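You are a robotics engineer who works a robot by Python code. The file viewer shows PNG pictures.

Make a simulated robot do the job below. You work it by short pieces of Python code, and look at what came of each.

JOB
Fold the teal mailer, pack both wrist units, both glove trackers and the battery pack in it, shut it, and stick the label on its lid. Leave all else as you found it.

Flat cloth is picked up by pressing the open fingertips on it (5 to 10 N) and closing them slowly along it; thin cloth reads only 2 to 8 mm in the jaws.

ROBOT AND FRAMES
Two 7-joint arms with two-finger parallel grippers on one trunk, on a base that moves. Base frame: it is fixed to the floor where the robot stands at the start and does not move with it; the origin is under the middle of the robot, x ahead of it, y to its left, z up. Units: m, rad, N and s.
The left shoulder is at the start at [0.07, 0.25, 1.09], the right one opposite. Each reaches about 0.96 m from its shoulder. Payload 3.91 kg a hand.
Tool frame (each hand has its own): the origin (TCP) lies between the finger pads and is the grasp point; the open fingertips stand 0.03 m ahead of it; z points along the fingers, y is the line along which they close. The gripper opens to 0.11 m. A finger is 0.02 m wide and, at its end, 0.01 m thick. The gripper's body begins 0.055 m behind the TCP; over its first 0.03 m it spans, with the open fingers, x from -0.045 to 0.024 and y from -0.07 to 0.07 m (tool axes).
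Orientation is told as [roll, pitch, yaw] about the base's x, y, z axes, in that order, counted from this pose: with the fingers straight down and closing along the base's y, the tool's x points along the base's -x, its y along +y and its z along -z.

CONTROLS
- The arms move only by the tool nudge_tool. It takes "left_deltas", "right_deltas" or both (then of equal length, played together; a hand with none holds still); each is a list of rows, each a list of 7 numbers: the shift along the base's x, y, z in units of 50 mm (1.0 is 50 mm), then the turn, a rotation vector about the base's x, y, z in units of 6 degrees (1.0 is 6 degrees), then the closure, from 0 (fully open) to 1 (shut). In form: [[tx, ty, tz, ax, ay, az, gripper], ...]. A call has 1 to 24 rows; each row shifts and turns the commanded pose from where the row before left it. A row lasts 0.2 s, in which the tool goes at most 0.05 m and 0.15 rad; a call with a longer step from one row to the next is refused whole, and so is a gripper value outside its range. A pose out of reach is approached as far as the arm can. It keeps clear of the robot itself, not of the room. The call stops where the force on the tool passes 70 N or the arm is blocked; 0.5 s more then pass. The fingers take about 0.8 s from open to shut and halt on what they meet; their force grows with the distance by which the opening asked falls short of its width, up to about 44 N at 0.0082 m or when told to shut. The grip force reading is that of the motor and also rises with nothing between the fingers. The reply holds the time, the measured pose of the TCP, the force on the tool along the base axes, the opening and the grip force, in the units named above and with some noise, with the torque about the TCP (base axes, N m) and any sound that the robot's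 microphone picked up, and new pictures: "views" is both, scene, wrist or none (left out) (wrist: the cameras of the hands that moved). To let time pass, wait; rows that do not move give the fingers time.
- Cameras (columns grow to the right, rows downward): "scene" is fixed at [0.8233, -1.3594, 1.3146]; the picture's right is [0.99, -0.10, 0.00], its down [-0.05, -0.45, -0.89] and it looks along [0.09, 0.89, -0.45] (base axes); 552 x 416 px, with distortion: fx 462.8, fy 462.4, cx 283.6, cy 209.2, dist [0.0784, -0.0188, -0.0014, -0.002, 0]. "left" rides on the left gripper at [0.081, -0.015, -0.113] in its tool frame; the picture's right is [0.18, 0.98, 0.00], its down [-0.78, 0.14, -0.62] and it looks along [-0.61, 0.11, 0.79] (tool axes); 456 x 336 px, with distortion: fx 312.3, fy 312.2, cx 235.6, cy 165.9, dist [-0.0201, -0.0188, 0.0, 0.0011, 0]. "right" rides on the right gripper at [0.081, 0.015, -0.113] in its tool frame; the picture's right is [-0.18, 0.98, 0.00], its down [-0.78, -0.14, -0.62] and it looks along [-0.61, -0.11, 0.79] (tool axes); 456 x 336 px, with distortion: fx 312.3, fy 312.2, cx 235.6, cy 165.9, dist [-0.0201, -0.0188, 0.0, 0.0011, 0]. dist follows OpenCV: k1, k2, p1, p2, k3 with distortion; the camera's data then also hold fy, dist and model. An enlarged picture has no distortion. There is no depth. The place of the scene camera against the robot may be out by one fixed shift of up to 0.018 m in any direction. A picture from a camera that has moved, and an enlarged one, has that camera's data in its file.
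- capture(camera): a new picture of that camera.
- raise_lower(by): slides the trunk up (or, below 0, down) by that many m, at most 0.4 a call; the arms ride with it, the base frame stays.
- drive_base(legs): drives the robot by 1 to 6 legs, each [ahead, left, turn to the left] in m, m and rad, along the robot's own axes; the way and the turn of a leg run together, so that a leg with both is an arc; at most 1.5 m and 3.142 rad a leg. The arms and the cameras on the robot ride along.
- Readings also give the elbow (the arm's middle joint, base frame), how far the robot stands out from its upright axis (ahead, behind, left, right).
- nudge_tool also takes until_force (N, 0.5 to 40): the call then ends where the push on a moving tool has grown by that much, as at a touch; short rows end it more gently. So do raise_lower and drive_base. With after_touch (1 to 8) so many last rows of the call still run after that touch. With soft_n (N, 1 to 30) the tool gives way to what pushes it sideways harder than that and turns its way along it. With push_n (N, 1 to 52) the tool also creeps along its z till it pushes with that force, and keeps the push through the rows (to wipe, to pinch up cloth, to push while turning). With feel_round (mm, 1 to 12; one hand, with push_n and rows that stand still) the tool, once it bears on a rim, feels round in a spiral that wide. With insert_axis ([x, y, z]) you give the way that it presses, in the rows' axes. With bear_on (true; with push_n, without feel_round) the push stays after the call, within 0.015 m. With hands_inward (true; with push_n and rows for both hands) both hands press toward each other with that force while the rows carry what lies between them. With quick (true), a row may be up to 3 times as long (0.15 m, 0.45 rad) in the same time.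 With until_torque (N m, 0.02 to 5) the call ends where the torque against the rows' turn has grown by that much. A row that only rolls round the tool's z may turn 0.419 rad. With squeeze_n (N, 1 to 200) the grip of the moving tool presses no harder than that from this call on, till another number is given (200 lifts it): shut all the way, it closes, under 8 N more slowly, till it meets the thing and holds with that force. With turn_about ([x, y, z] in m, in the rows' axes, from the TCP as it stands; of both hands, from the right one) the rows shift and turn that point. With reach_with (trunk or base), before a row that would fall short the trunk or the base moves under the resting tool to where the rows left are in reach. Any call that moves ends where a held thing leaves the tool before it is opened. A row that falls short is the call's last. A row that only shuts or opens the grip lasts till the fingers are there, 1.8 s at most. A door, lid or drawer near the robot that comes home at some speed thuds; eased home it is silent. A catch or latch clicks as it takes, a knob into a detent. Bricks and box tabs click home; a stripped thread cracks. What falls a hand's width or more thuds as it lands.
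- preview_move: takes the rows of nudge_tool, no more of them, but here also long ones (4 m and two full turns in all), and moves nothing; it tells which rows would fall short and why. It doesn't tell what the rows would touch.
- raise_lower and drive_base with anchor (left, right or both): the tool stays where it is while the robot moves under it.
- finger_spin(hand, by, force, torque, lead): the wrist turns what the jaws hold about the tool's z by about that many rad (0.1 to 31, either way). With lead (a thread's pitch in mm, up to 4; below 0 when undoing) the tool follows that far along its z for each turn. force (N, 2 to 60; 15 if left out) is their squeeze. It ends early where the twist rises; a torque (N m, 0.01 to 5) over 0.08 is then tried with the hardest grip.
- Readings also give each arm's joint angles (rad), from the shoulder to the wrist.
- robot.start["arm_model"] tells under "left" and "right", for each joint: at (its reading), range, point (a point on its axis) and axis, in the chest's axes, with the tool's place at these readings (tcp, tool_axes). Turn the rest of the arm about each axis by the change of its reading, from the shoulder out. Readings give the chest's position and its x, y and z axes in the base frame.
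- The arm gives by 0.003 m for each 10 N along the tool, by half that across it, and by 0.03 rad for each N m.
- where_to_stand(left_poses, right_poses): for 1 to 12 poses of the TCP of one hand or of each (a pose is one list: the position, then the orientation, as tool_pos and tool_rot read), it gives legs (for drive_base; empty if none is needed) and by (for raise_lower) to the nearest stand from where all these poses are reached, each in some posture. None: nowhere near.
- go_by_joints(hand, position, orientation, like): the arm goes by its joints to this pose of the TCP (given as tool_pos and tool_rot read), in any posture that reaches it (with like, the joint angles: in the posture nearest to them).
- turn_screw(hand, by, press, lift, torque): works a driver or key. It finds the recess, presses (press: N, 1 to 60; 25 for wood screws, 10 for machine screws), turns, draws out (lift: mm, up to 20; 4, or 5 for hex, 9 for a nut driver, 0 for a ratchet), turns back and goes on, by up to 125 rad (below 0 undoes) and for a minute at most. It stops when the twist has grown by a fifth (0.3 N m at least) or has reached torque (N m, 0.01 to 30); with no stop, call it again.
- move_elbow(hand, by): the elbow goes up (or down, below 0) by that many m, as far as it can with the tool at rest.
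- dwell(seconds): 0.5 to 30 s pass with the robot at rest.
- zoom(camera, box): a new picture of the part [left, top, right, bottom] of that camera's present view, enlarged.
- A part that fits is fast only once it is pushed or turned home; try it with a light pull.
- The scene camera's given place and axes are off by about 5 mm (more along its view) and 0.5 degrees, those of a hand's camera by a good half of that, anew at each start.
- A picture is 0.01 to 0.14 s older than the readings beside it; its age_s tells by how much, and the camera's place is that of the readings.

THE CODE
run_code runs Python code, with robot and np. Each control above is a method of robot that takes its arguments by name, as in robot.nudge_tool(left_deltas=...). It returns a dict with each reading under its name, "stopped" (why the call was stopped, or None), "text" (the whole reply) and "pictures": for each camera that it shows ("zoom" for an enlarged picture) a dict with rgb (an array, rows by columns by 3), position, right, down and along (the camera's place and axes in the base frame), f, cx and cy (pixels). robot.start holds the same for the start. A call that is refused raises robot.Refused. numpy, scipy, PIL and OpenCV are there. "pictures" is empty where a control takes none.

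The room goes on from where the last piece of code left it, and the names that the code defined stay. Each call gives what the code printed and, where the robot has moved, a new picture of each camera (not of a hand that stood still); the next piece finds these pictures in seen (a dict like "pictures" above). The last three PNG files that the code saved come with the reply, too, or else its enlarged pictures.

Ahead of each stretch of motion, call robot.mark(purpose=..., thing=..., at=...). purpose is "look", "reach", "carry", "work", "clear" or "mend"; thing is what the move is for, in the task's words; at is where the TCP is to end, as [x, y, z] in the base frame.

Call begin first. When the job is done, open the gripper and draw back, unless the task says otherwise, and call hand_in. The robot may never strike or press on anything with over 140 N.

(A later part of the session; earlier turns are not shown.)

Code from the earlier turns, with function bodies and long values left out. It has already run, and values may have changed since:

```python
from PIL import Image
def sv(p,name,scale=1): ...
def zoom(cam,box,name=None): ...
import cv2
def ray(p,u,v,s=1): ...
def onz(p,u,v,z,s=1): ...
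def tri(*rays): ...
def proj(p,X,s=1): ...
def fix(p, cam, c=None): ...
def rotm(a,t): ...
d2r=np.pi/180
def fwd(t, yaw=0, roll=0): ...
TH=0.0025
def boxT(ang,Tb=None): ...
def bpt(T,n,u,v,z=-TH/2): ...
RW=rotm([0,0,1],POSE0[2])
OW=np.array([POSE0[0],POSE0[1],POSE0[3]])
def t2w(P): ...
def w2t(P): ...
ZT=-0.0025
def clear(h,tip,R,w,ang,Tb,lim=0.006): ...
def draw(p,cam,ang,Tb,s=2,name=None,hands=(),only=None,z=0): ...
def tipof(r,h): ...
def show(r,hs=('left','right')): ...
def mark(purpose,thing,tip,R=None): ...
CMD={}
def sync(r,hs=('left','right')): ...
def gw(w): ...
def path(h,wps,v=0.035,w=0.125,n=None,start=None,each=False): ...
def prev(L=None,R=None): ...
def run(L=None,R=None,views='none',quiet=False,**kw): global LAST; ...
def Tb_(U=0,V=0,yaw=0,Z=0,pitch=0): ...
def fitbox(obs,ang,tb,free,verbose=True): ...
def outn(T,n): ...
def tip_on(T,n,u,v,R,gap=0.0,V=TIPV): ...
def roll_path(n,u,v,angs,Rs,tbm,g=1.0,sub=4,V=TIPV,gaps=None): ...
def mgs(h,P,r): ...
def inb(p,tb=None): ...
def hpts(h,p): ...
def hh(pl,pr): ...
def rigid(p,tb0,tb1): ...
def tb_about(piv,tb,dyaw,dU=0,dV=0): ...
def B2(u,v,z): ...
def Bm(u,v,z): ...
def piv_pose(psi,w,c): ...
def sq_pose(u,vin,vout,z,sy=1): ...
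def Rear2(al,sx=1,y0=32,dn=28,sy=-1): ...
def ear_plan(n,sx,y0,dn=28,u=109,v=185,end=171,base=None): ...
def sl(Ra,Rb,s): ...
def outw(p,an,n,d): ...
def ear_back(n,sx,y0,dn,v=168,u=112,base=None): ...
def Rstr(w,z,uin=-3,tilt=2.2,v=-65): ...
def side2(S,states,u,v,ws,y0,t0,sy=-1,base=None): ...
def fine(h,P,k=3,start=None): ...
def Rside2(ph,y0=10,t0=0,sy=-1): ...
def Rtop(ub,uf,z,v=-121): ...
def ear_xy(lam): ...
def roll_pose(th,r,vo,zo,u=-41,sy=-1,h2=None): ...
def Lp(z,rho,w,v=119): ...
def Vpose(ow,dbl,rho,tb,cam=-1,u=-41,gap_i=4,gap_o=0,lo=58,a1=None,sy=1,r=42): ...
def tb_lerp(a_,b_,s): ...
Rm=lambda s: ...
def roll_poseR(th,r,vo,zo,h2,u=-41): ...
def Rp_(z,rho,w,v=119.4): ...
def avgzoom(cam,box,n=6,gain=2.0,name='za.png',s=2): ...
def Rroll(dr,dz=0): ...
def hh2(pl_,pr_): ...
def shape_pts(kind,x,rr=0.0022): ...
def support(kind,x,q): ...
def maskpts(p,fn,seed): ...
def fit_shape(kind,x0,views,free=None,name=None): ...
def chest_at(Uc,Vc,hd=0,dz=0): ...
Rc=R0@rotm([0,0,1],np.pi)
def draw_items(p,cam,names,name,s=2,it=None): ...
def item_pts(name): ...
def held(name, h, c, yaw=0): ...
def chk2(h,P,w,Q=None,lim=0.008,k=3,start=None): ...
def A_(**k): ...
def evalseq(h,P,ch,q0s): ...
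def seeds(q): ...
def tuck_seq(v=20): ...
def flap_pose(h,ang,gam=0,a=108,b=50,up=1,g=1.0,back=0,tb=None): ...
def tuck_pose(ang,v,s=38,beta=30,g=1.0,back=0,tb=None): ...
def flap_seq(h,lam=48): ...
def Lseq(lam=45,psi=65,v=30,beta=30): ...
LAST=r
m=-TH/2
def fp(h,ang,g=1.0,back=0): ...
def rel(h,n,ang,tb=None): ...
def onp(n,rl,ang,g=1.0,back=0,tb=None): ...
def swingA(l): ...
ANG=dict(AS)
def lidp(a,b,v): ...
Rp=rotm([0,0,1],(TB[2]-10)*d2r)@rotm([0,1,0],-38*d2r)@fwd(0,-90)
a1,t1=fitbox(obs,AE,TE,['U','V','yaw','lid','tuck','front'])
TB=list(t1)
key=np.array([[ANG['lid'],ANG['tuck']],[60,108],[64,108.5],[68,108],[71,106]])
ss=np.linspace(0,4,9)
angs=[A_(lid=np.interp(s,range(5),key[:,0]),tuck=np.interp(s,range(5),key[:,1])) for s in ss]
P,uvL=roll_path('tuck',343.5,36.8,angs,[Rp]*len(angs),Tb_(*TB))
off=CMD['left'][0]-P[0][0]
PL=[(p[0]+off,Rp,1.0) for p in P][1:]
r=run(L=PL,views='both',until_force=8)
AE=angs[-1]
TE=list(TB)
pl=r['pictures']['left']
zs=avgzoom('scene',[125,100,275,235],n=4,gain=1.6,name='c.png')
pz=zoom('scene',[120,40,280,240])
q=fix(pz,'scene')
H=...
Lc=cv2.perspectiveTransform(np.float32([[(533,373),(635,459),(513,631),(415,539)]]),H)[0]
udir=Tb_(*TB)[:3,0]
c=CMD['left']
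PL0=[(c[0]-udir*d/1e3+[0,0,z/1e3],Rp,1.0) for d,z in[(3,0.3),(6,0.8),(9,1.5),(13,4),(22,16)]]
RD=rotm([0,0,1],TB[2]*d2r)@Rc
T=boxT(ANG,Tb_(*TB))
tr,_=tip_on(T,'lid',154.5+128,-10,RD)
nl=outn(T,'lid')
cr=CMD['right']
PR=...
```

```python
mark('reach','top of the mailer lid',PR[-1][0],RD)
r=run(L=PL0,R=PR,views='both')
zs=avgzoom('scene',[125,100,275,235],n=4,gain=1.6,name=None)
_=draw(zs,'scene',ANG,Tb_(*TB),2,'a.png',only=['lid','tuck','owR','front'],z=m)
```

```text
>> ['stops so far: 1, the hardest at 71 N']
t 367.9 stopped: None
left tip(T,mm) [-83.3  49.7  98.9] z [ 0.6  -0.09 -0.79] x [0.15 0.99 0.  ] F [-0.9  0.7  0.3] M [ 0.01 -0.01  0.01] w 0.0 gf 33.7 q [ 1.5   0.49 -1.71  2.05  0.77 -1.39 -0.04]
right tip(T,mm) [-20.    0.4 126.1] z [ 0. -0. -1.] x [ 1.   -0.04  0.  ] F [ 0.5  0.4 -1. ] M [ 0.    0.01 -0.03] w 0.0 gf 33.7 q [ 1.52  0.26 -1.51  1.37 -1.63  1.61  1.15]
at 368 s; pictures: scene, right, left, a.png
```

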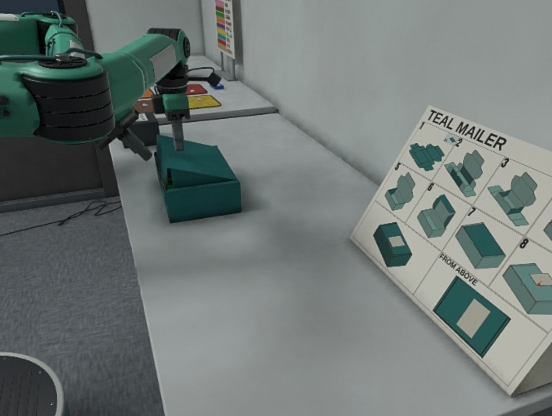

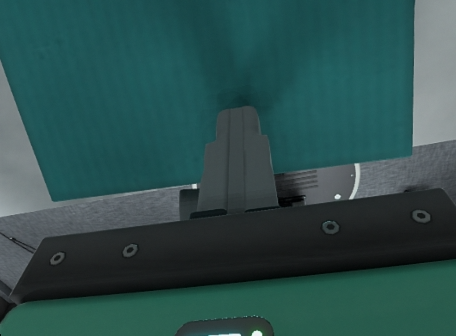

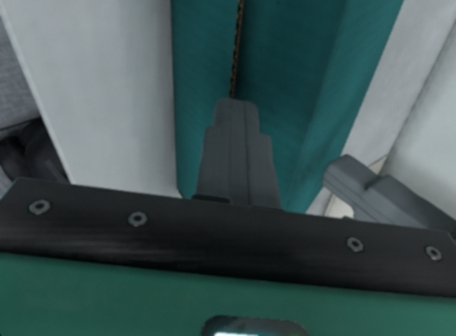

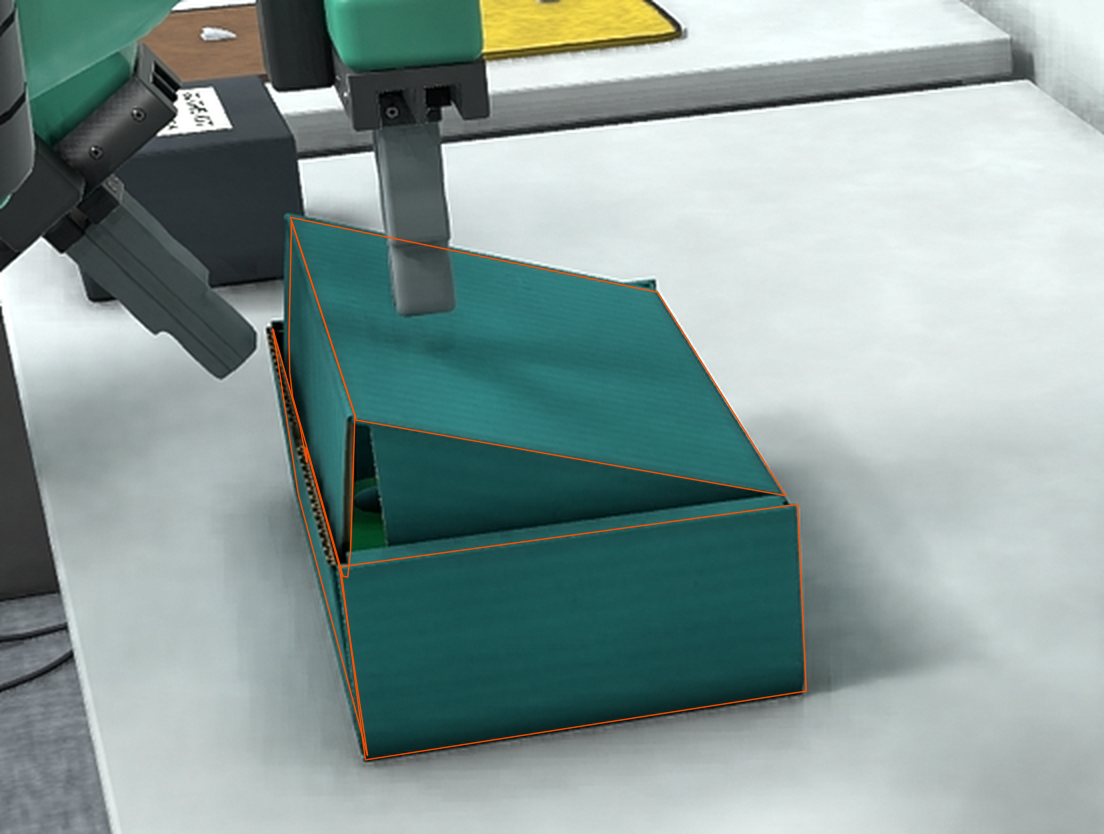

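```python
TB[0]-=0.001
sync(LAST)
RH=rotm([0,1,0],-90*d2r)@fwd(0,-90);print(np.round(RH,2))
LBL=np.array([-0.1525,0.4735,0.0735])   # middle of the label's near edge
pre=LBL+[-0.03,0,0]
c=CMD['left']
PL=path('left',[(c[0]+[-0.03,0.03,0.012],sl(c[1],RH,0.1),1.0),((-0.17,0.27,0.11),sl(c[1],RH,0.6),gw(0.02)),((-0.19,0.43,0.082),RH,gw(0.04)),(pre,RH,gw(0.04))],v=0.038)
angs=[A_(lid=l) for l in np.linspace(71,88,7)]
P,_=roll_path('lid',154.5+128,-10,angs,[RD]*7,Tb_(*TB))
PR=[(p[0]+[0,0,0.002],RD,1.0) for p in P]
chk2('left',PL,None,None,0.015);print(len(PL),min(hh(a,b) for a,b in zip(PL,PR)))
RPl=rotm([0,0,1],TB[2]*d2r)@rotm([0,1,0],-79*d2r)@fwd(0,-90)
P2=path('left',[(LBL+[0.02,0,0],RH,None),(LBL+[0.0,0,0.04],RH,None),(Bm(-45,-20,115),RPl,None),(Bm(-38,-20,90),RPl,None)],start=PL[-1],v=0.06)
print(mgs('left',PL+P2,LAST));prev(L=PL+P2)
print([inb(p[0]).tolist() for p in PR])
```

```text
[[-0.  0.  1.]
 [ 1.  0.  0.]
 [-0.  1. -0.]]
left {}
 margins [0.33 0.23 0.14 0.08 0.03 0.   0.01 0.05 0.11 0.19 0.27 0.35] q [ 0.78  1.56 -1.74  2.16 -1.19 -1.07  0.88] min|q6| 1.07
12 0.07002437386735061
(array([0.33, 0.23, 0.14, 0.08, 0.03, 0.  , 0.01, 0.05, 0.11, 0.19, 0.27, 0.35, 0.42, 0.3 , 0.25, 0.22, 0.21, 0.23, 0.27, 0.34, 0.42, 0.53, 0.59]), array([ 0.86,  0.33, -1.4 ,  1.87, -0.45, -1.42, -0.14]), np.float64(0.97))
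every row is in reach
[[-33.1, -19.0, 117.5], [-35.1, -19.0, 111.5], [-36.7, -19.0, 105.4], [-38.0, -19.0, 99.2], [-39.0, -19.0, 93.0], [-39.7, -19.0, 86.7], [-40.1, -19.0, 80.3]]
at 368 s; pictures: scene
```

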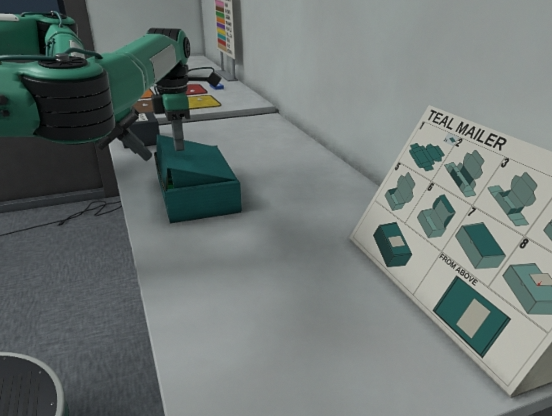

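```python
PL=path('left',[(c[0]+[-0.016,0.04,0.004],sl(c[1],RH,0.05),1.0),((-0.115,0.25,0.09),sl(c[1],RH,0.35),gw(0.02)),((-0.178,0.385,0.078),sl(c[1],RH,0.75),gw(0.04)),(pre,RH,gw(0.04))],v=0.036)
chk2('left',PL,None,None,0.018);print(len(PL))
PR=fine('right',PR[:1],2)+PR[1:]
mark('work','mailer lid (press home); left hand reaches for the label',PR[-1][0],RD)
r=run(L=PL,R=PR,views='both')
zs=avgzoom('scene',[100,100,260,235],n=4,gain=1.4,name=None)
ANG.update(lid=88,tuck=91)
_=draw(zs,'scene',ANG,Tb_(*TB),2,'a.png',only=['lid','owR','front'],z=-TH)
sv(r['pictures']['left'],'b.png',2)
```

```text
left {'tip+/disp': (np.float64(30.7), 10.3), 'tip-/disp': (np.float64(30.9), 10.3)}
 margins [0.38 0.3  0.25 0.2  0.17 0.15 0.12 0.11 0.11 0.13 0.19 0.26 0.35] q [ 0.74  1.56 -1.69  2.16 -1.19 -1.07  0.88] min|q6| 0.98
13
  >> ['stops so far: 1, the hardest at 71 N']
t 371.5 stopped: None
left tip(T,mm) [-184.7  476.7   74.3] z [1.   0.01 0.01] x [-0.01  1.   -0.01] F [-0.1  0.5  0.5] M [ 0.03  0.01 -0.05] w 0.0399 gf 0.0 q [ 0.96  1.56 -1.92  2.16 -1.2  -1.09  0.89]
right tip(T,mm) [-25.6   3.4  80.1] z [-0.01 -0.   -1.  ] x [ 1.   -0.05 -0.01] F [-1.7 -0.   0.9] M [0.02 0.05 0.  ] w 0.0 gf 33.5 q [ 1.46  0.26 -1.54  1.36 -1.67  1.56  1.15]
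at 372 s; pictures: scene, right, left, a.png, b.png
```

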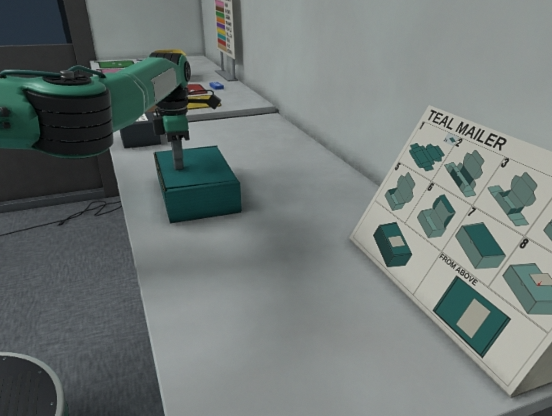

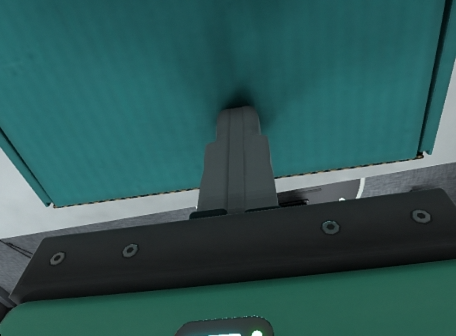

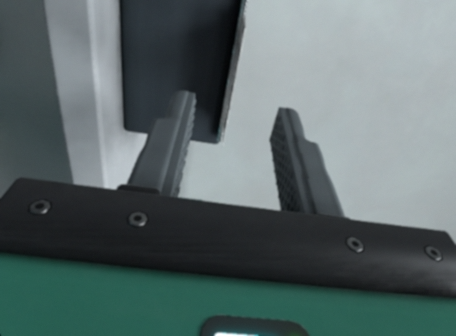

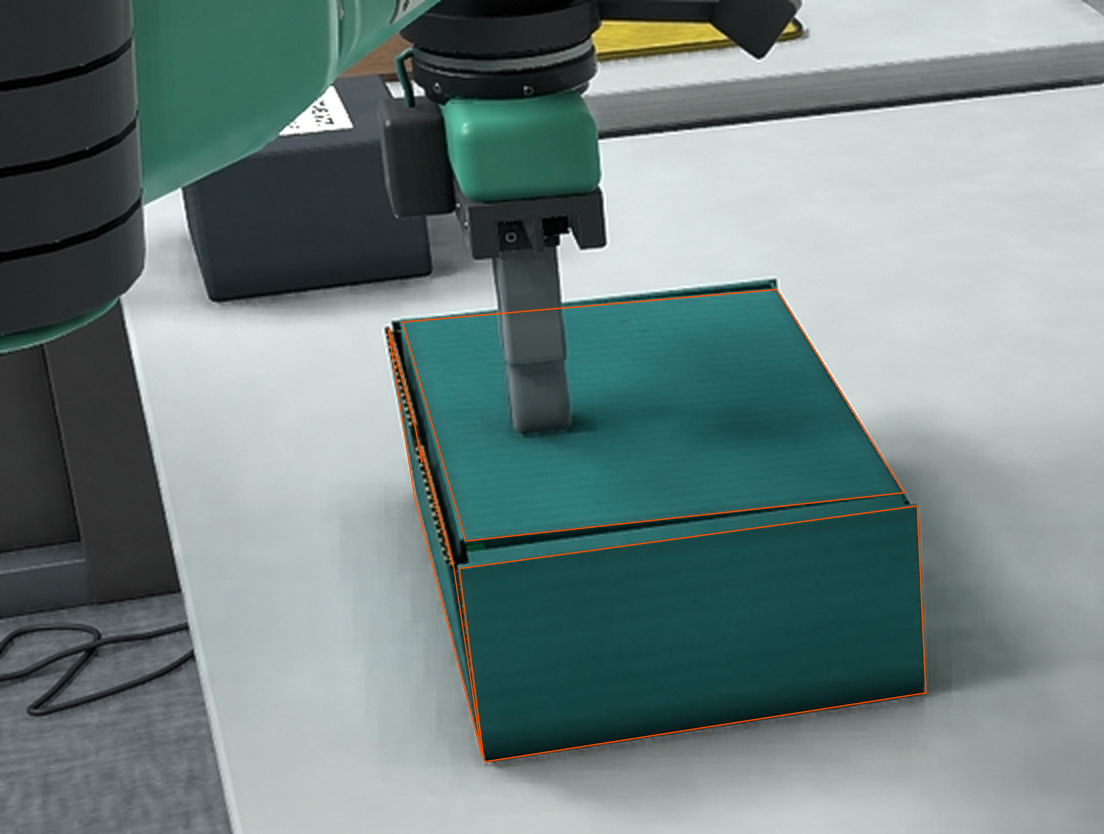

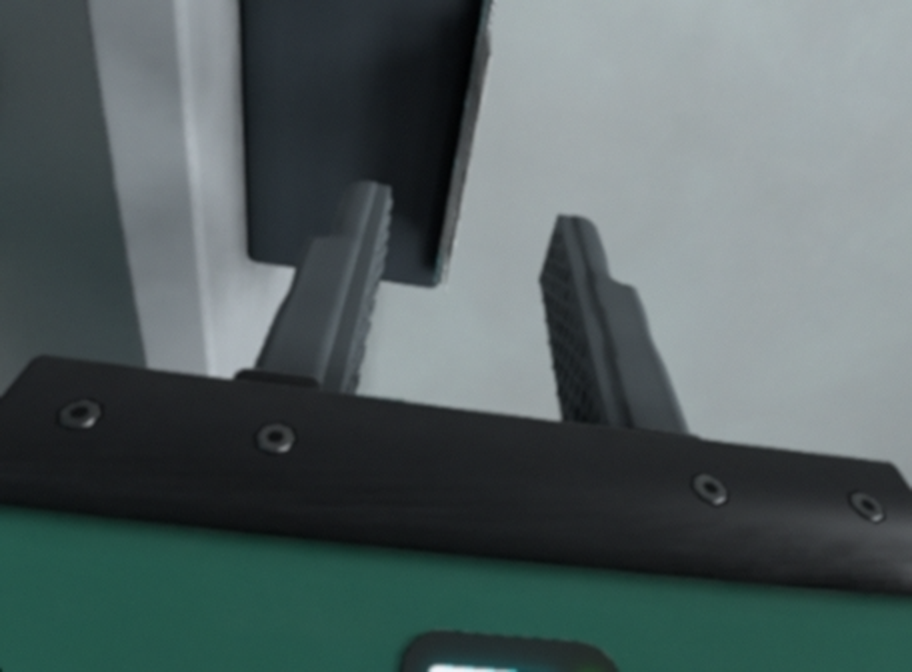

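```python
sync(LAST)
c=CMD['right']
PR=[(c[0]+[0.0005,0,-d/1e3],RD,1.0) for d in(2,4,6,8,10,12)]
mark('work','mailer lid (press home)',PR[3][0],RD)
r=run(R=PR,views='both',until_force=7)
print(inb(tipof(r,'right')[0]))
zs=avgzoom('scene',[140,130,260,235],n=4,gain=1.6,name='a.png')
zl=avgzoom('left',[150,0,310,160],n=6,gain=1.5,name='b.png')
```

```text
>> ['stops so far: 1, the hardest at 71 N', "stopped in row 6 (right hand): the force on the tool changed by as much as was asked; the commanded pose now lies on the row's line, as far along as the tool got"]
t 373.4 stopped: stopped in row 6 (right hand): the force on the tool changed by as much as was asked; the commanded pose now lies on the row's line, as far along as the tool got
left tip(T,mm) [-184.5  476.6   74.2] z [1.   0.   0.01] x [-0.    1.   -0.01] F [ 0.7 -0.3 -0.6] M [ 0.02 -0.02  0.03] w 0.0399 gf 0.0 q [ 0.96  1.56 -1.92  2.16 -1.2  -1.09  0.89]
right tip(T,mm) [-24.5   4.5  72.3] z [ 0. -0. -1.] x [ 1.   -0.05  0.  ] F [-0.  -0.4 -0.4] M [-0.   -0.04 -0.01] w 0.0 gf 34.2 q [ 1.45  0.26 -1.54  1.37 -1.68  1.54  1.16]
[-37.1 -15.   72.3]
at 373 s; pictures: scene, right, a.png, b.png
```

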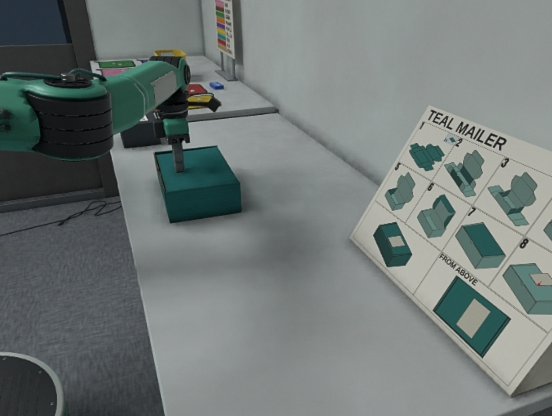

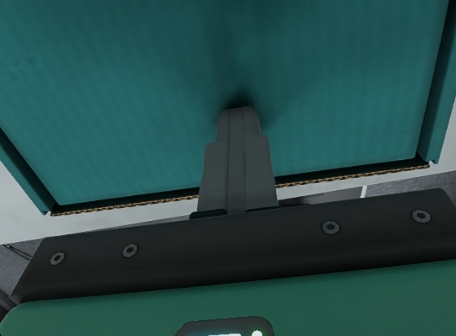

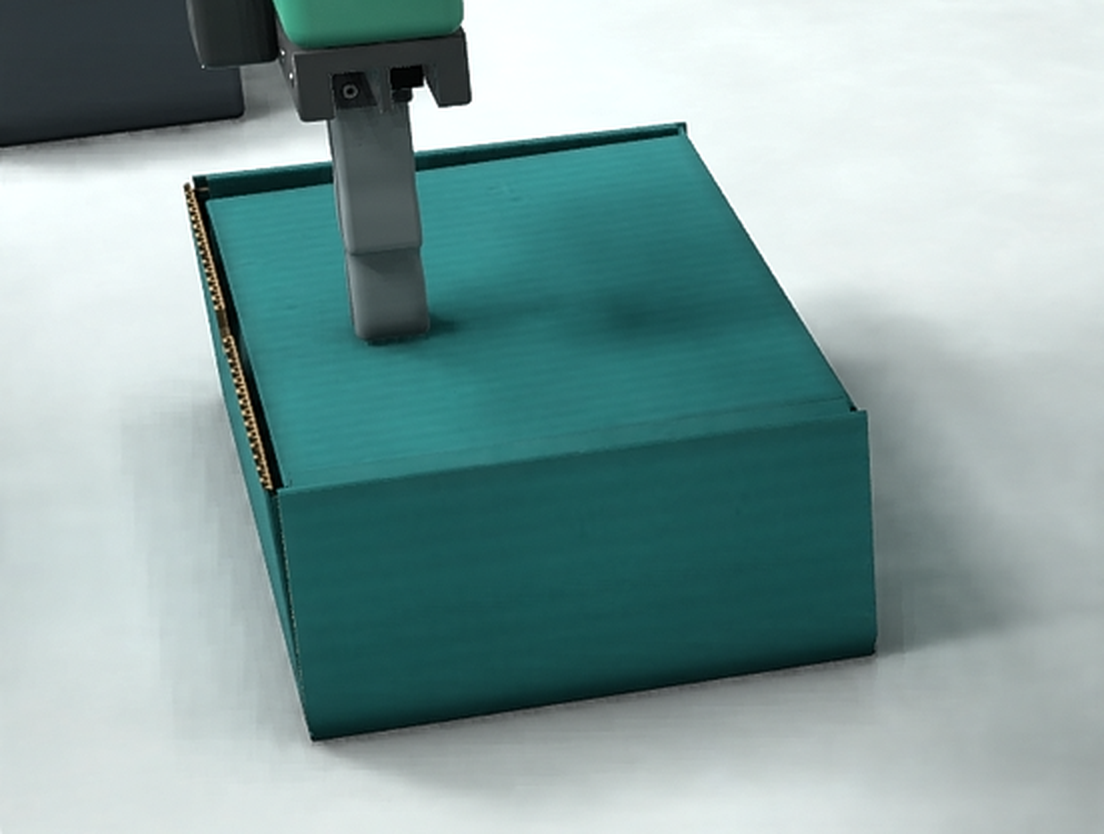

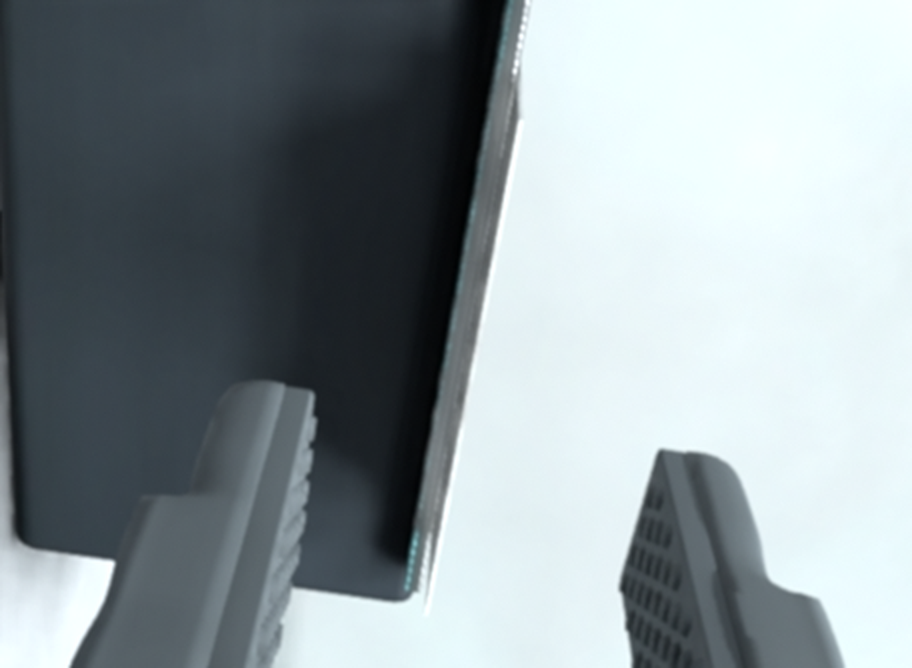

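```python
ql=fix(zl,'left');qs=fix(pz,'scene')
for pa,pb in(((520,120),(166,322)),((427,613),(171,350))):
    o,d=ray(ql,*pa,2);o=w2t(o);d=RW.T@d
    print('at U=-0.1525',np.round((o+d*(-0.1525-o[0])/d[0])*1e3,1),'tri',tri(ray(ql,*pa,2),ray(qs,*pb,2)))
    X=tri(ray(ql,*pa,2),ray(qs,*pb,2));X=X[0] if isinstance(X,tuple) else X;print(np.round(w2t(X)*1e3,1))
for pa in((405,600),(20,543)):
    o,d=ray(ql,*pa,2);o=w2t(o);d=RW.T@d
    print('disp at V=0.4235',np.round((o+d*(0.4235-o[1])/d[1])*1e3,1),'at U=-0.119',np.round((o+d*(-0.119-o[0])/d[0])*1e3,1))
```

```text
at U=-0.1525 [-152.5  510.3   72.1] tri (array([0.4222, 0.1111, 0.874 ]), [0.0007918221035209257, 0.000791822103521129])
[-151.8  510.4   72.9]
at U=-0.1525 [-152.5  436.    72.5] tri (array([0.4415, 0.0398, 0.8742]), [0.000652285280138182, 0.0006522852801381177])
[-152.9  436.6   73. ]
disp at V=0.4235 [-131.   423.5   70. ] at U=-0.119 [-119.   415.4   70.7]
disp at V=0.4235 [-131.4  423.5    3.9] at U=-0.119 [-119.   415.2    0.3]
at 373 s; pictures: none, as the robot has not moved
```

```python
for pa,pb in(((408,600),(218,349)),((18,543),(237,450))):
    X=tri(ray(ql,*pa,2),ray(qs,*pb,2));print(np.round(w2t(X[0])*1e3,1),X[1])
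obs=[('scene',zs,2,(312,739),'owR',-80.6,-122,-TH),('scene',zs,2,(876,652),'owR',80.6,-122,-TH),('scene',zs,2,(866,411),'owR',80.6,-199,-TH),('scene',zs,2,(272,490),'front',-154.5,-120,m),('scene',zs,2,(187,185),'front',-154.5,120,m),('scene',zs,2,(686,123),'owL',80.6,199,-TH),('scene',zs,2,(207,201),'lid',310,112,-TH),('scene',zs,2,(195,176),'owL',-80.6,199,-TH),
('right',seen['right'],1,(51,214),'front',-154.5,120,m),('right',seen['right'],1,(428,164),'front',-154.5,-120,m)]
a1,t1=fitbox(obs,A_(lid=91.5),TB,['U','V','yaw','lid','front'])
T=boxT(a1,Tb_(*t1))
for u in(154.5,230,270,310): print(inb(bpt(T,'lid',u,0,-TH),t1))
```

```text
[-121.9  418.4   73.5] [0.0025564821790345226, 0.002556482179034591]
[-120.2  416.     0.3] [5.8337166140570425e-05, 5.8337166140445186e-05]
{'U': 0.0139, 'V': 0.0188, 'yaw': -2.9, 'lid': 91.2, 'front': 87.6} res mm [-0.1  0.7  0.5  0.3  0.2 -0.2 -0.4 -0.4  0.2 -0.2 -0.6 -0.6  1.1 -0.1 -0.9  0.  -0.9  0.2  1.1  0.6]
[78.8 -0.  75. ]
[ 3.3 -0.  72.7]
[-36.6  -0.   71.5]
[-76.6  -0.   70.3]
at 373 s; pictures: none, as the robot has not moved
```

```python
ANG.update(lid=a1['lid'],front=a1['front'],tuck=88);TB=list(t1);TB[0]-=0.0005;TB[1]-=0.001
sync(LAST)
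RD=rotm([0,0,1],TB[2]*d2r)@Rc
tL=np.array([-0.1312,0.4734,0.0737])
PL=path('left',[(tL+[-0.025,0,0],RH,gw(0.03)),(tL+[-0.008,0,0],RH,gw(0.02)),(tL,RH,gw(0.016))],each=True,v=0.016)
PR=path('right',[(CMD['right'][0]+[0,0,0.02],RD,1.0),(Bm(38,-19.7,128),RD,1.0)],n=len(PL))
mark('reach','label',tL,RH)
r=run(L=PL,R=PR,views='both')
zl=avgzoom('left',[150,0,310,160],n=4,gain=1.5,name='b.png')
zs=avgzoom('scene',[100,100,260,235],n=4,gain=1.4,name=None)
_=draw(zs,'scene',ANG,Tb_(*TB),2,'a.png',only=['lid','owR','front'],z=-TH)
```

```text
>> ['stops so far: 1, the hardest at 71 N']
t 375.0 stopped: None
left tip(T,mm) [-128.9  471.2   73.7] z [ 1. -0.  0.] x [ 0.  1. -0.] F [ 0.7 -0.2  0.2] M [-0.01  0.02  0.01] w 0.0161 gf 0.1 q [ 1.    1.48 -1.86  2.08 -1.11 -1.01  0.85]
right tip(T,mm) [ 49.4  -5.6 128.9] z [-0.  0. -1.] x [ 1.   -0.05 -0.  ] F [ 0.   0.1 -0.7] M [-0.    0.03  0.03] w 0.0 gf 33.8 q [ 1.53  0.17 -1.5   1.06 -1.63  1.6   0.94]
at 375 s; pictures: scene, right, left, b.png, a.png
```

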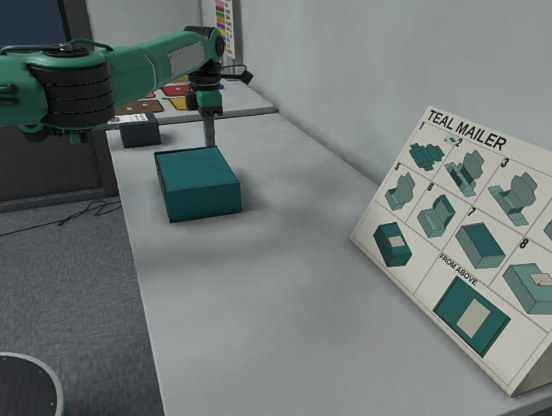

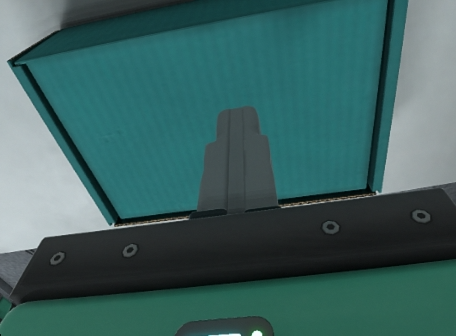

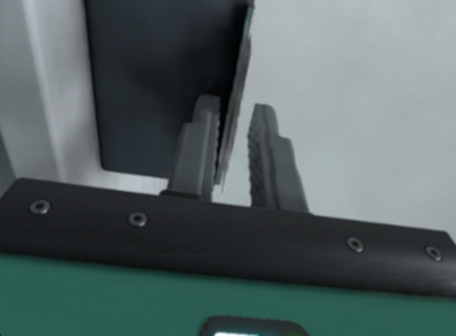

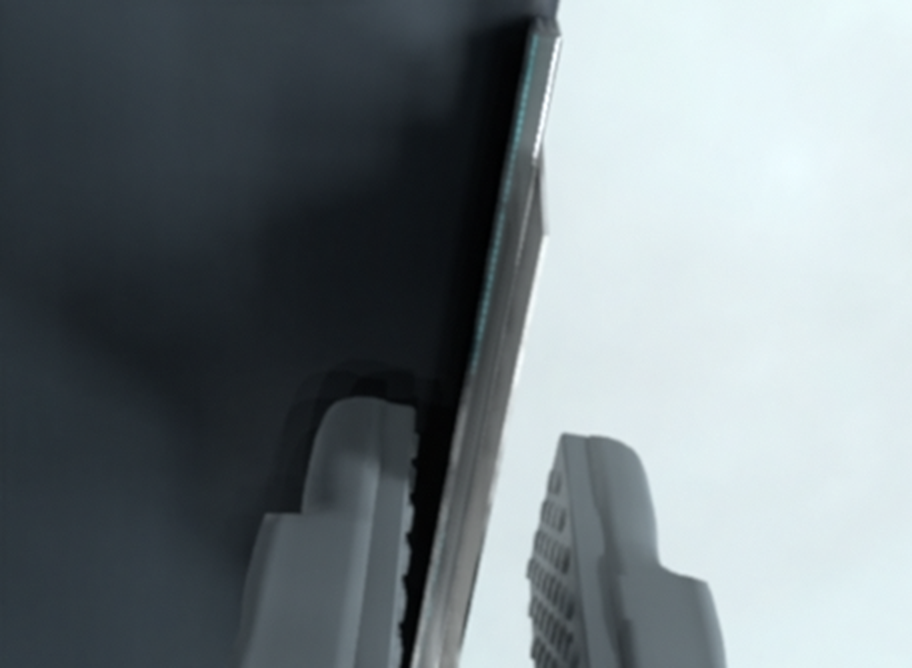

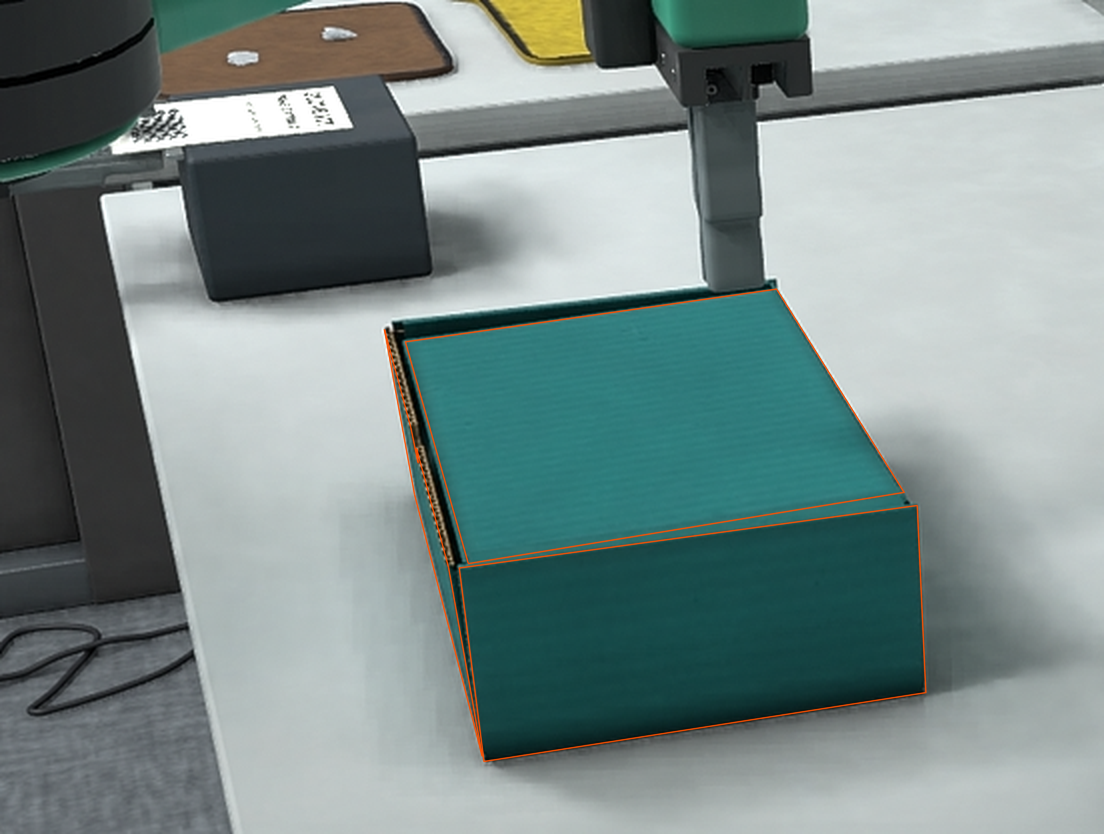

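```python
c=CMD['left']
r=run(L=[(c[0],c[1],1.0)],squeeze_n=200,quiet=True);show(r,['left'])
sync(LAST,['left'])
TG=CMD['left'][0].copy();RGl=CMD['left'][1].copy()
PL=[(TG+np.array(d)/1e3,RGl,1.0) for d in[(-1,0,3),(-2,0,8),(-4,0,15),(-6,0,23),(-8,0,30)]]
mark('carry','label',PL[-1][0],RH)
r=run(L=PL,views='both',until_force=6)
zl=avgzoom('left',[130,0,330,200],n=4,gain=1.3,name='b.png')
zs=avgzoom('scene',[90,90,180,158],n=4,gain=1.2,name='a.png')
```

```text
>> ['stops so far: 1, the hardest at 71 N']
t 375.6 stopped: None
left tip(T,mm) [-128.5  471.4   74.2] z [ 1. -0.  0.] x [ 0.  1. -0.] F [-0.9  0.2  3. ] M [ 0.04 -0.13  0.2 ] w 0.0 gf 42.5 q [ 1.    1.48 -1.86  2.07 -1.11 -1.01  0.85]
  >> ['stops so far: 1, the hardest at 71 N']
t 377.3 stopped: None
left tip(T,mm) [-136.8  471.   103.4] z [ 1. -0.  0.] x [ 0.  1. -0.] F [-1.2 -0.2 -0.6] M [0.01 0.04 0.  ] w 0.0 gf 43.2 q [ 1.02  1.54 -1.82  2.15 -1.07 -0.97  0.81]
right tip(T,mm) [ 50.5  -4.8 128.4] z [-0.  0. -1.] x [ 1.   -0.05 -0.  ] F [0.  0.8 0.8] M [-0.01  0.    0.03] w 0.0 gf 34.6 q [ 1.53  0.16 -1.5   1.05 -1.63  1.6   0.94]
at 377 s; pictures: scene, left, b.png, a.png
```

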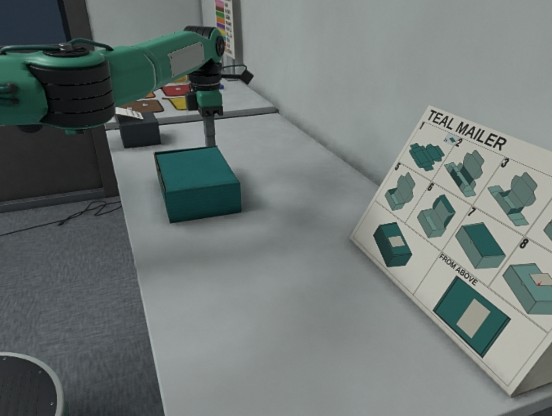

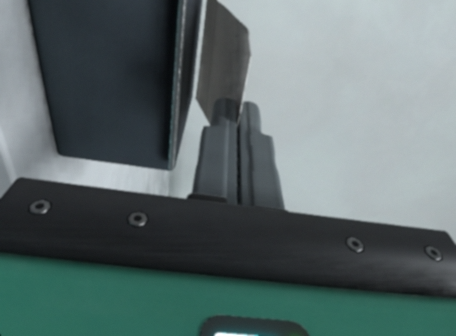

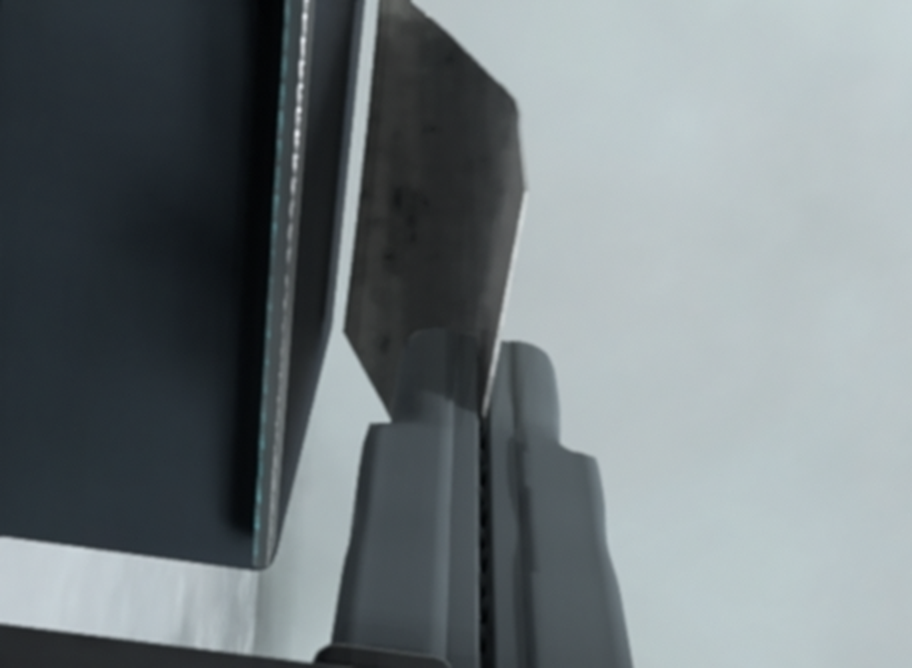

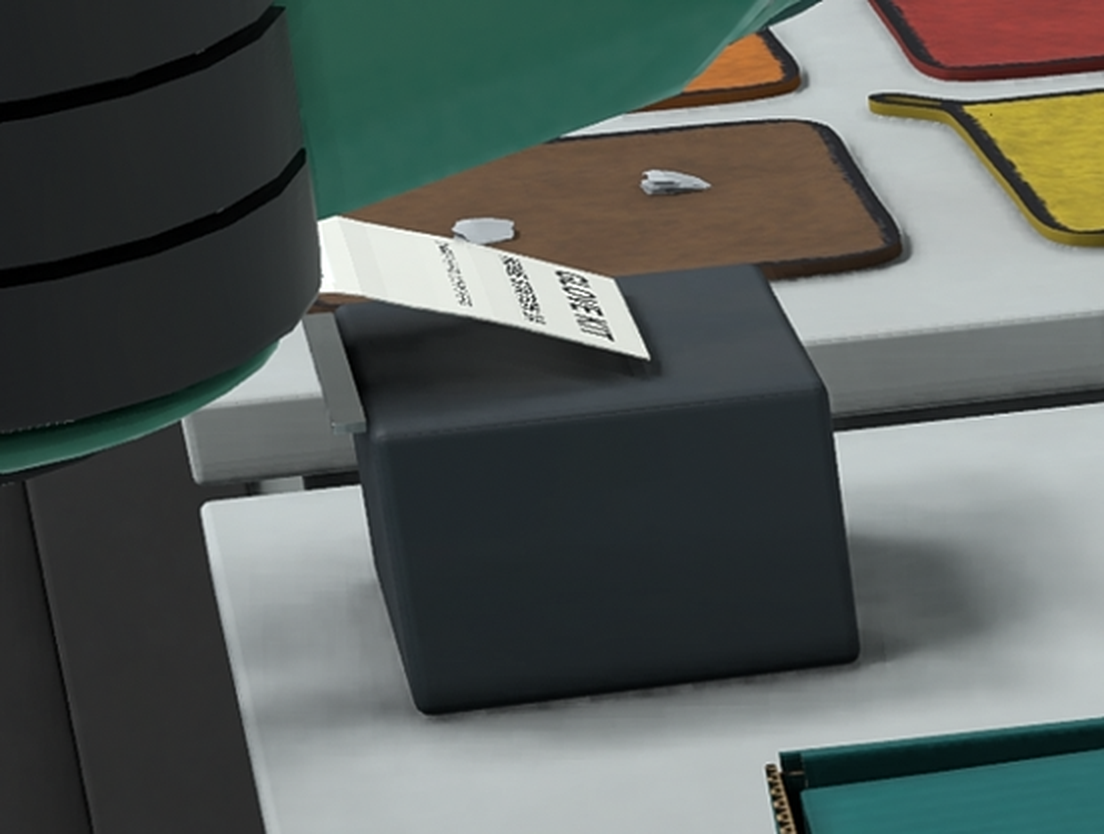

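```python
qs2=fix(zs,'scene');tip=tipof(LAST,'left')[0]
def onV(q,px,V,s=2):
    o,d=ray(q,*px,s);o=w2t(o);d=RW.T@d;return o+d*(V-o[1])/d[1]
for px,V in(((650,360),0.436),((612,278),0.5098),((335,217),0.5098),((480,316),0.436)): print(np.round((onV(qs2,px,V)-tip)*1e3,1))
ql=fix(zl,'left')
X=tri(ray(ql,345,331,2),ray(qs2,650,360,2));print(np.round((w2t(X[0])-tip)*1e3,1),X[1])
sync(LAST,['left'])
RLh=rotm([0,0,1],(TB[2]+0.4)*d2r)@RH
th=Bm(-29,-21.7,112)
PL=path('left',[(tip+[0.002,-0.02,0.018],RH,1.0),((-0.10,0.33,0.124),RH,1.0),((-0.03,0.10,0.122),RLh,1.0),(Bm(-29,-5,118),RLh,1.0),(th,RLh,1.0)],v=0.03)
chk2('left',PL,0.0,None,0.03);print(len(PL),min(hh(a,CMD['right']) for a in PL));prev(L=PL)
```

```text
[ 86.4 -35.  -26.9]
[ 86.   38.8 -25.6]
[20.2 38.8 -2.7]
[ 47.5 -35.  -11.3]
[ 86.4 -36.6 -25.8] [0.0005288200510653599, 0.0005288200510654862]
left {'tip+/disp': (np.float64(32.4), 0.0), 'fin+/disp': (np.float64(33.3), 0.0), 'tip-/disp': (np.float64(22.4), 0.0), 'fin-/disp': (np.float64(19.1), 0.0), 'body/disp': (np.float64(49.1), 3.3), 'fin-/front': (np.float64(22.1), 16.7), 'fin-/lid': (np.float64(25.9), 16.7), 'fin-/tuck': (np.float64(26.7), 16.7)}
 margins [0.31 0.29 0.27 0.26 0.26 0.27 0.28 0.3  0.33 0.36 0.4  0.44 0.49 0.54 0.59 0.64 0.65] q [ 0.83  0.31 -1.39  1.81 -0.68 -1.36 -0.09] min|q6| 0.97
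17 0.057280409062326544
every row is in reach
at 377 s; pictures: scene
```

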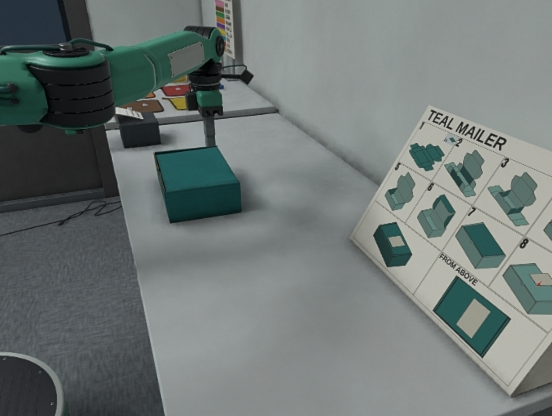

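```python
mark('carry','label',th,RLh)
r=run(L=PL,views='both')
print(inb(tipof(r,'left')[0]))
pr=robot.capture(camera='right')['pictures']['right']
def draw_target(p,cam,name,s=2):
    im=draw(p,cam,ANG,Tb_(*TB),s,None,only=['lid'],z=-TH);T=boxT(ANG,Tb_(*TB))
    P=np.array([bpt(T,'lid',154.5+78.8-u,v,-TH) for u,v in[(57.2,17.3),(57.2,-56.7),(-57.2,-56.7),(-57.2,17.3)]])
    cv2.polylines(im,[np.round(proj(fix(p,cam),t2w(P),s)*8).astype(np.int32)],True,(255,0,255),1,cv2.LINE_AA,3);Image.fromarray(im).save(name)
draw_target(pr,'right','c.png')
zs=avgzoom('scene',[130,120,250,210],n=4,gain=1.2,name=None);draw_target(zs,'scene','a.png')
pl=robot.capture(camera='left')['pictures']['left'];draw_target(pl,'left','b.png')
```

```text
>> ['stops so far: 1, the hardest at 71 N']
t 381.3 stopped: None
left tip(T,mm) [-17.6   0.  115. ] z [ 1.   -0.04 -0.  ] x [ 0.04  1.   -0.  ] F [-0.2  0.2 -0.2] M [-0.01  0.    0.04] w 0.0 gf 42.7 q [ 1.1   0.32 -1.7   1.83 -0.52 -1.53  0.14]
right tip(T,mm) [ 50.1  -5.1 128.8] z [ 0. -0. -1.] x [ 1.   -0.05  0.  ] F [-0.1  0.4 -0.7] M [-0.01 -0.04  0.  ] w 0.0 gf 34.4 q [ 1.54  0.17 -1.5   1.06 -1.63  1.6   0.94]
[-30.1 -19.3 115. ]
at 381 s; pictures: scene, left, c.png, a.png, b.png
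```

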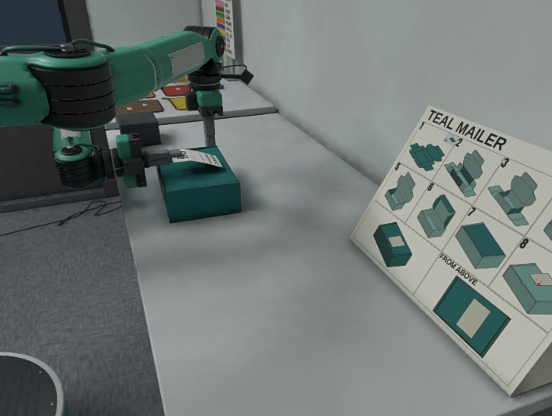

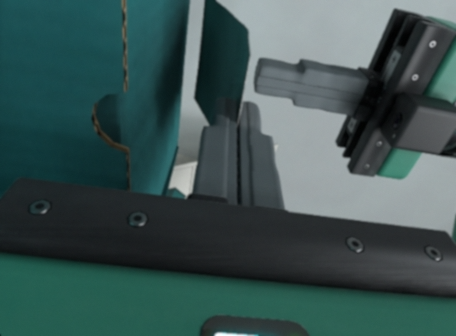

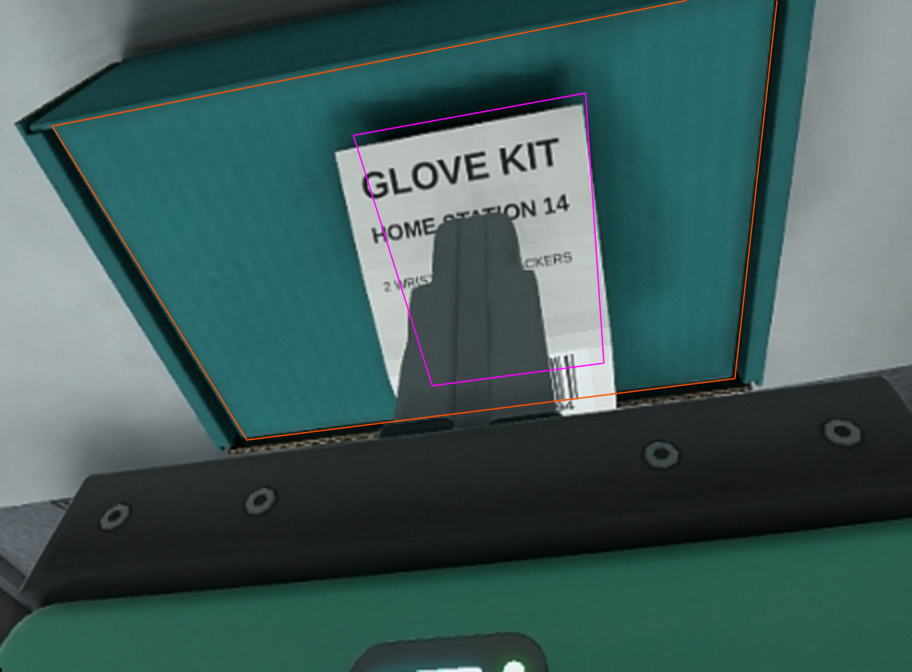

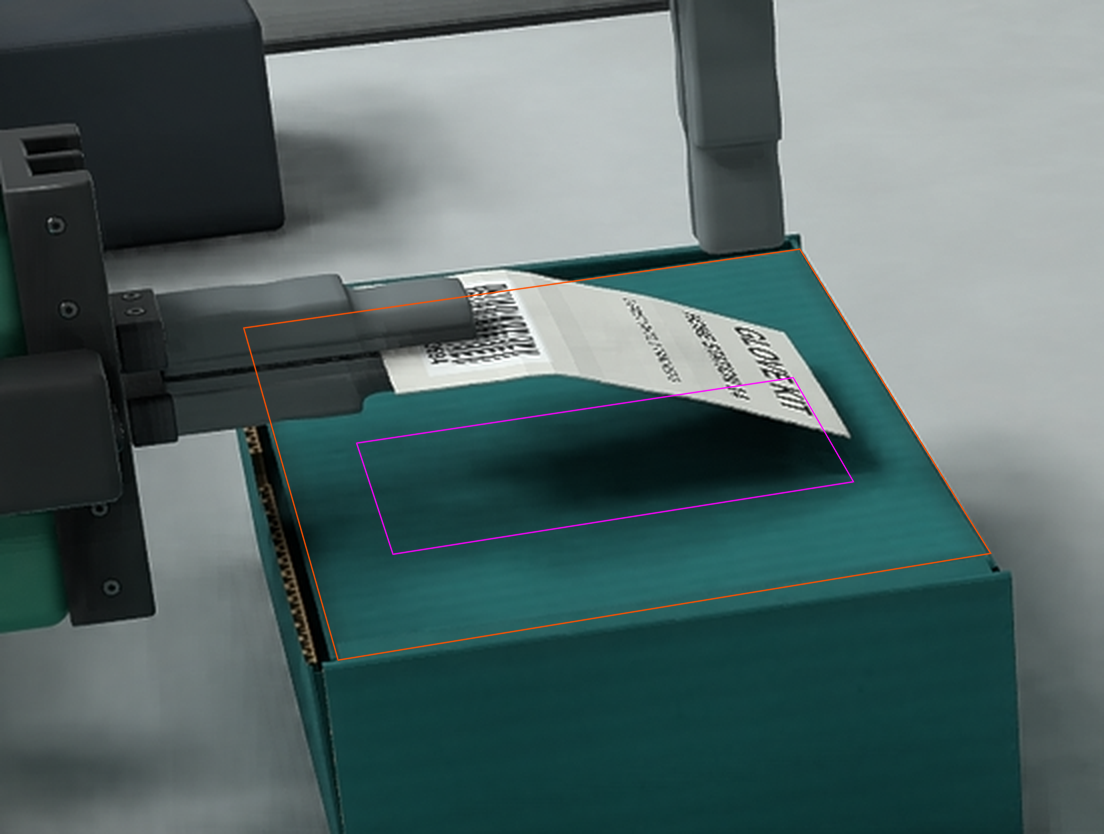

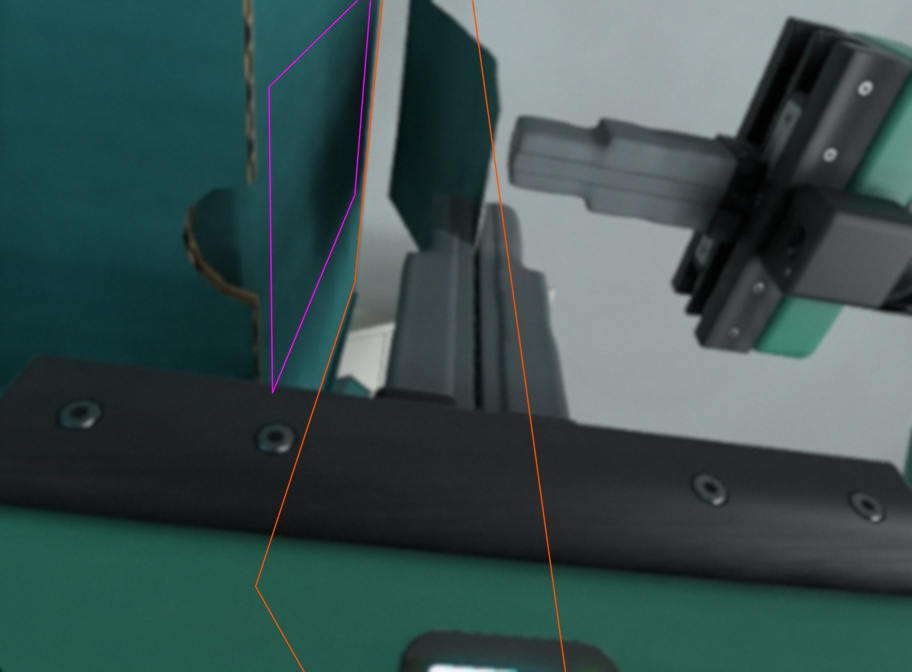

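```python
qr=fix(pr,'right');qs2=fix(zs,'scene')
FC=[]
for pa,pb in(((334,152),(783,333)),((582,104),(850,437))):
    X=tri(ray(qr,*pa,2),ray(qs2,*pb,2));FC.append(inb(w2t(X[0])));print(FC[-1],X[1])
FC=np.array(FC);print(FC.mean(0),np.degrees(np.arctan2(-(FC[0,0]-FC[1,0]),FC[0,1]-FC[1,1])))
# right-camera only, relative to lid corners seen in the same picture
def onzb(q,px,z,s=2): return inb(w2t(onz(q,*px,z/1e3+OW[2],s)))
print('far corners',onzb(qr,(334,152),FC[0,2]),onzb(qr,(582,104),FC[1,2]))
print('right edge near',onzb(qr,(616,400),115),'left edge',onzb(qr,(394,390),112))
print('box corners',onzb(qr,(17,124),76),onzb(qr,(224,450),76),onzb(qr,(762,386),76))
print('scene near right',onzb(qs2,(395,393),115),onzb(qs2,(553,374),115),onzb(qs2,(510,270),115))
```

```text
[56.5 21.8 85.1] [0.0002300651125302251, 0.00023006511253010763]
[ 57.7 -54.3  85.3] [6.296766146181396e-05, 6.296766146175837e-05]
[ 57.1  -16.25  85.2 ] 0.9034065383133696
far corners [56.7 21.8 85.1] [ 57.7 -54.4  85.3]
right edge near [-35.2 -55.2 115. ] left edge [-19.9  20.  112. ]
box corners [ 81.9 122.2  76. ] [-76.  121.2  76. ] [ -77.6 -121.7   76. ]
scene near right [-52.7 -63.7 115. ] [-15.2 -63.6 115. ] [-14.4  11.4 115. ]
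at 381 s; pictures: none, as the robot has not moved
```

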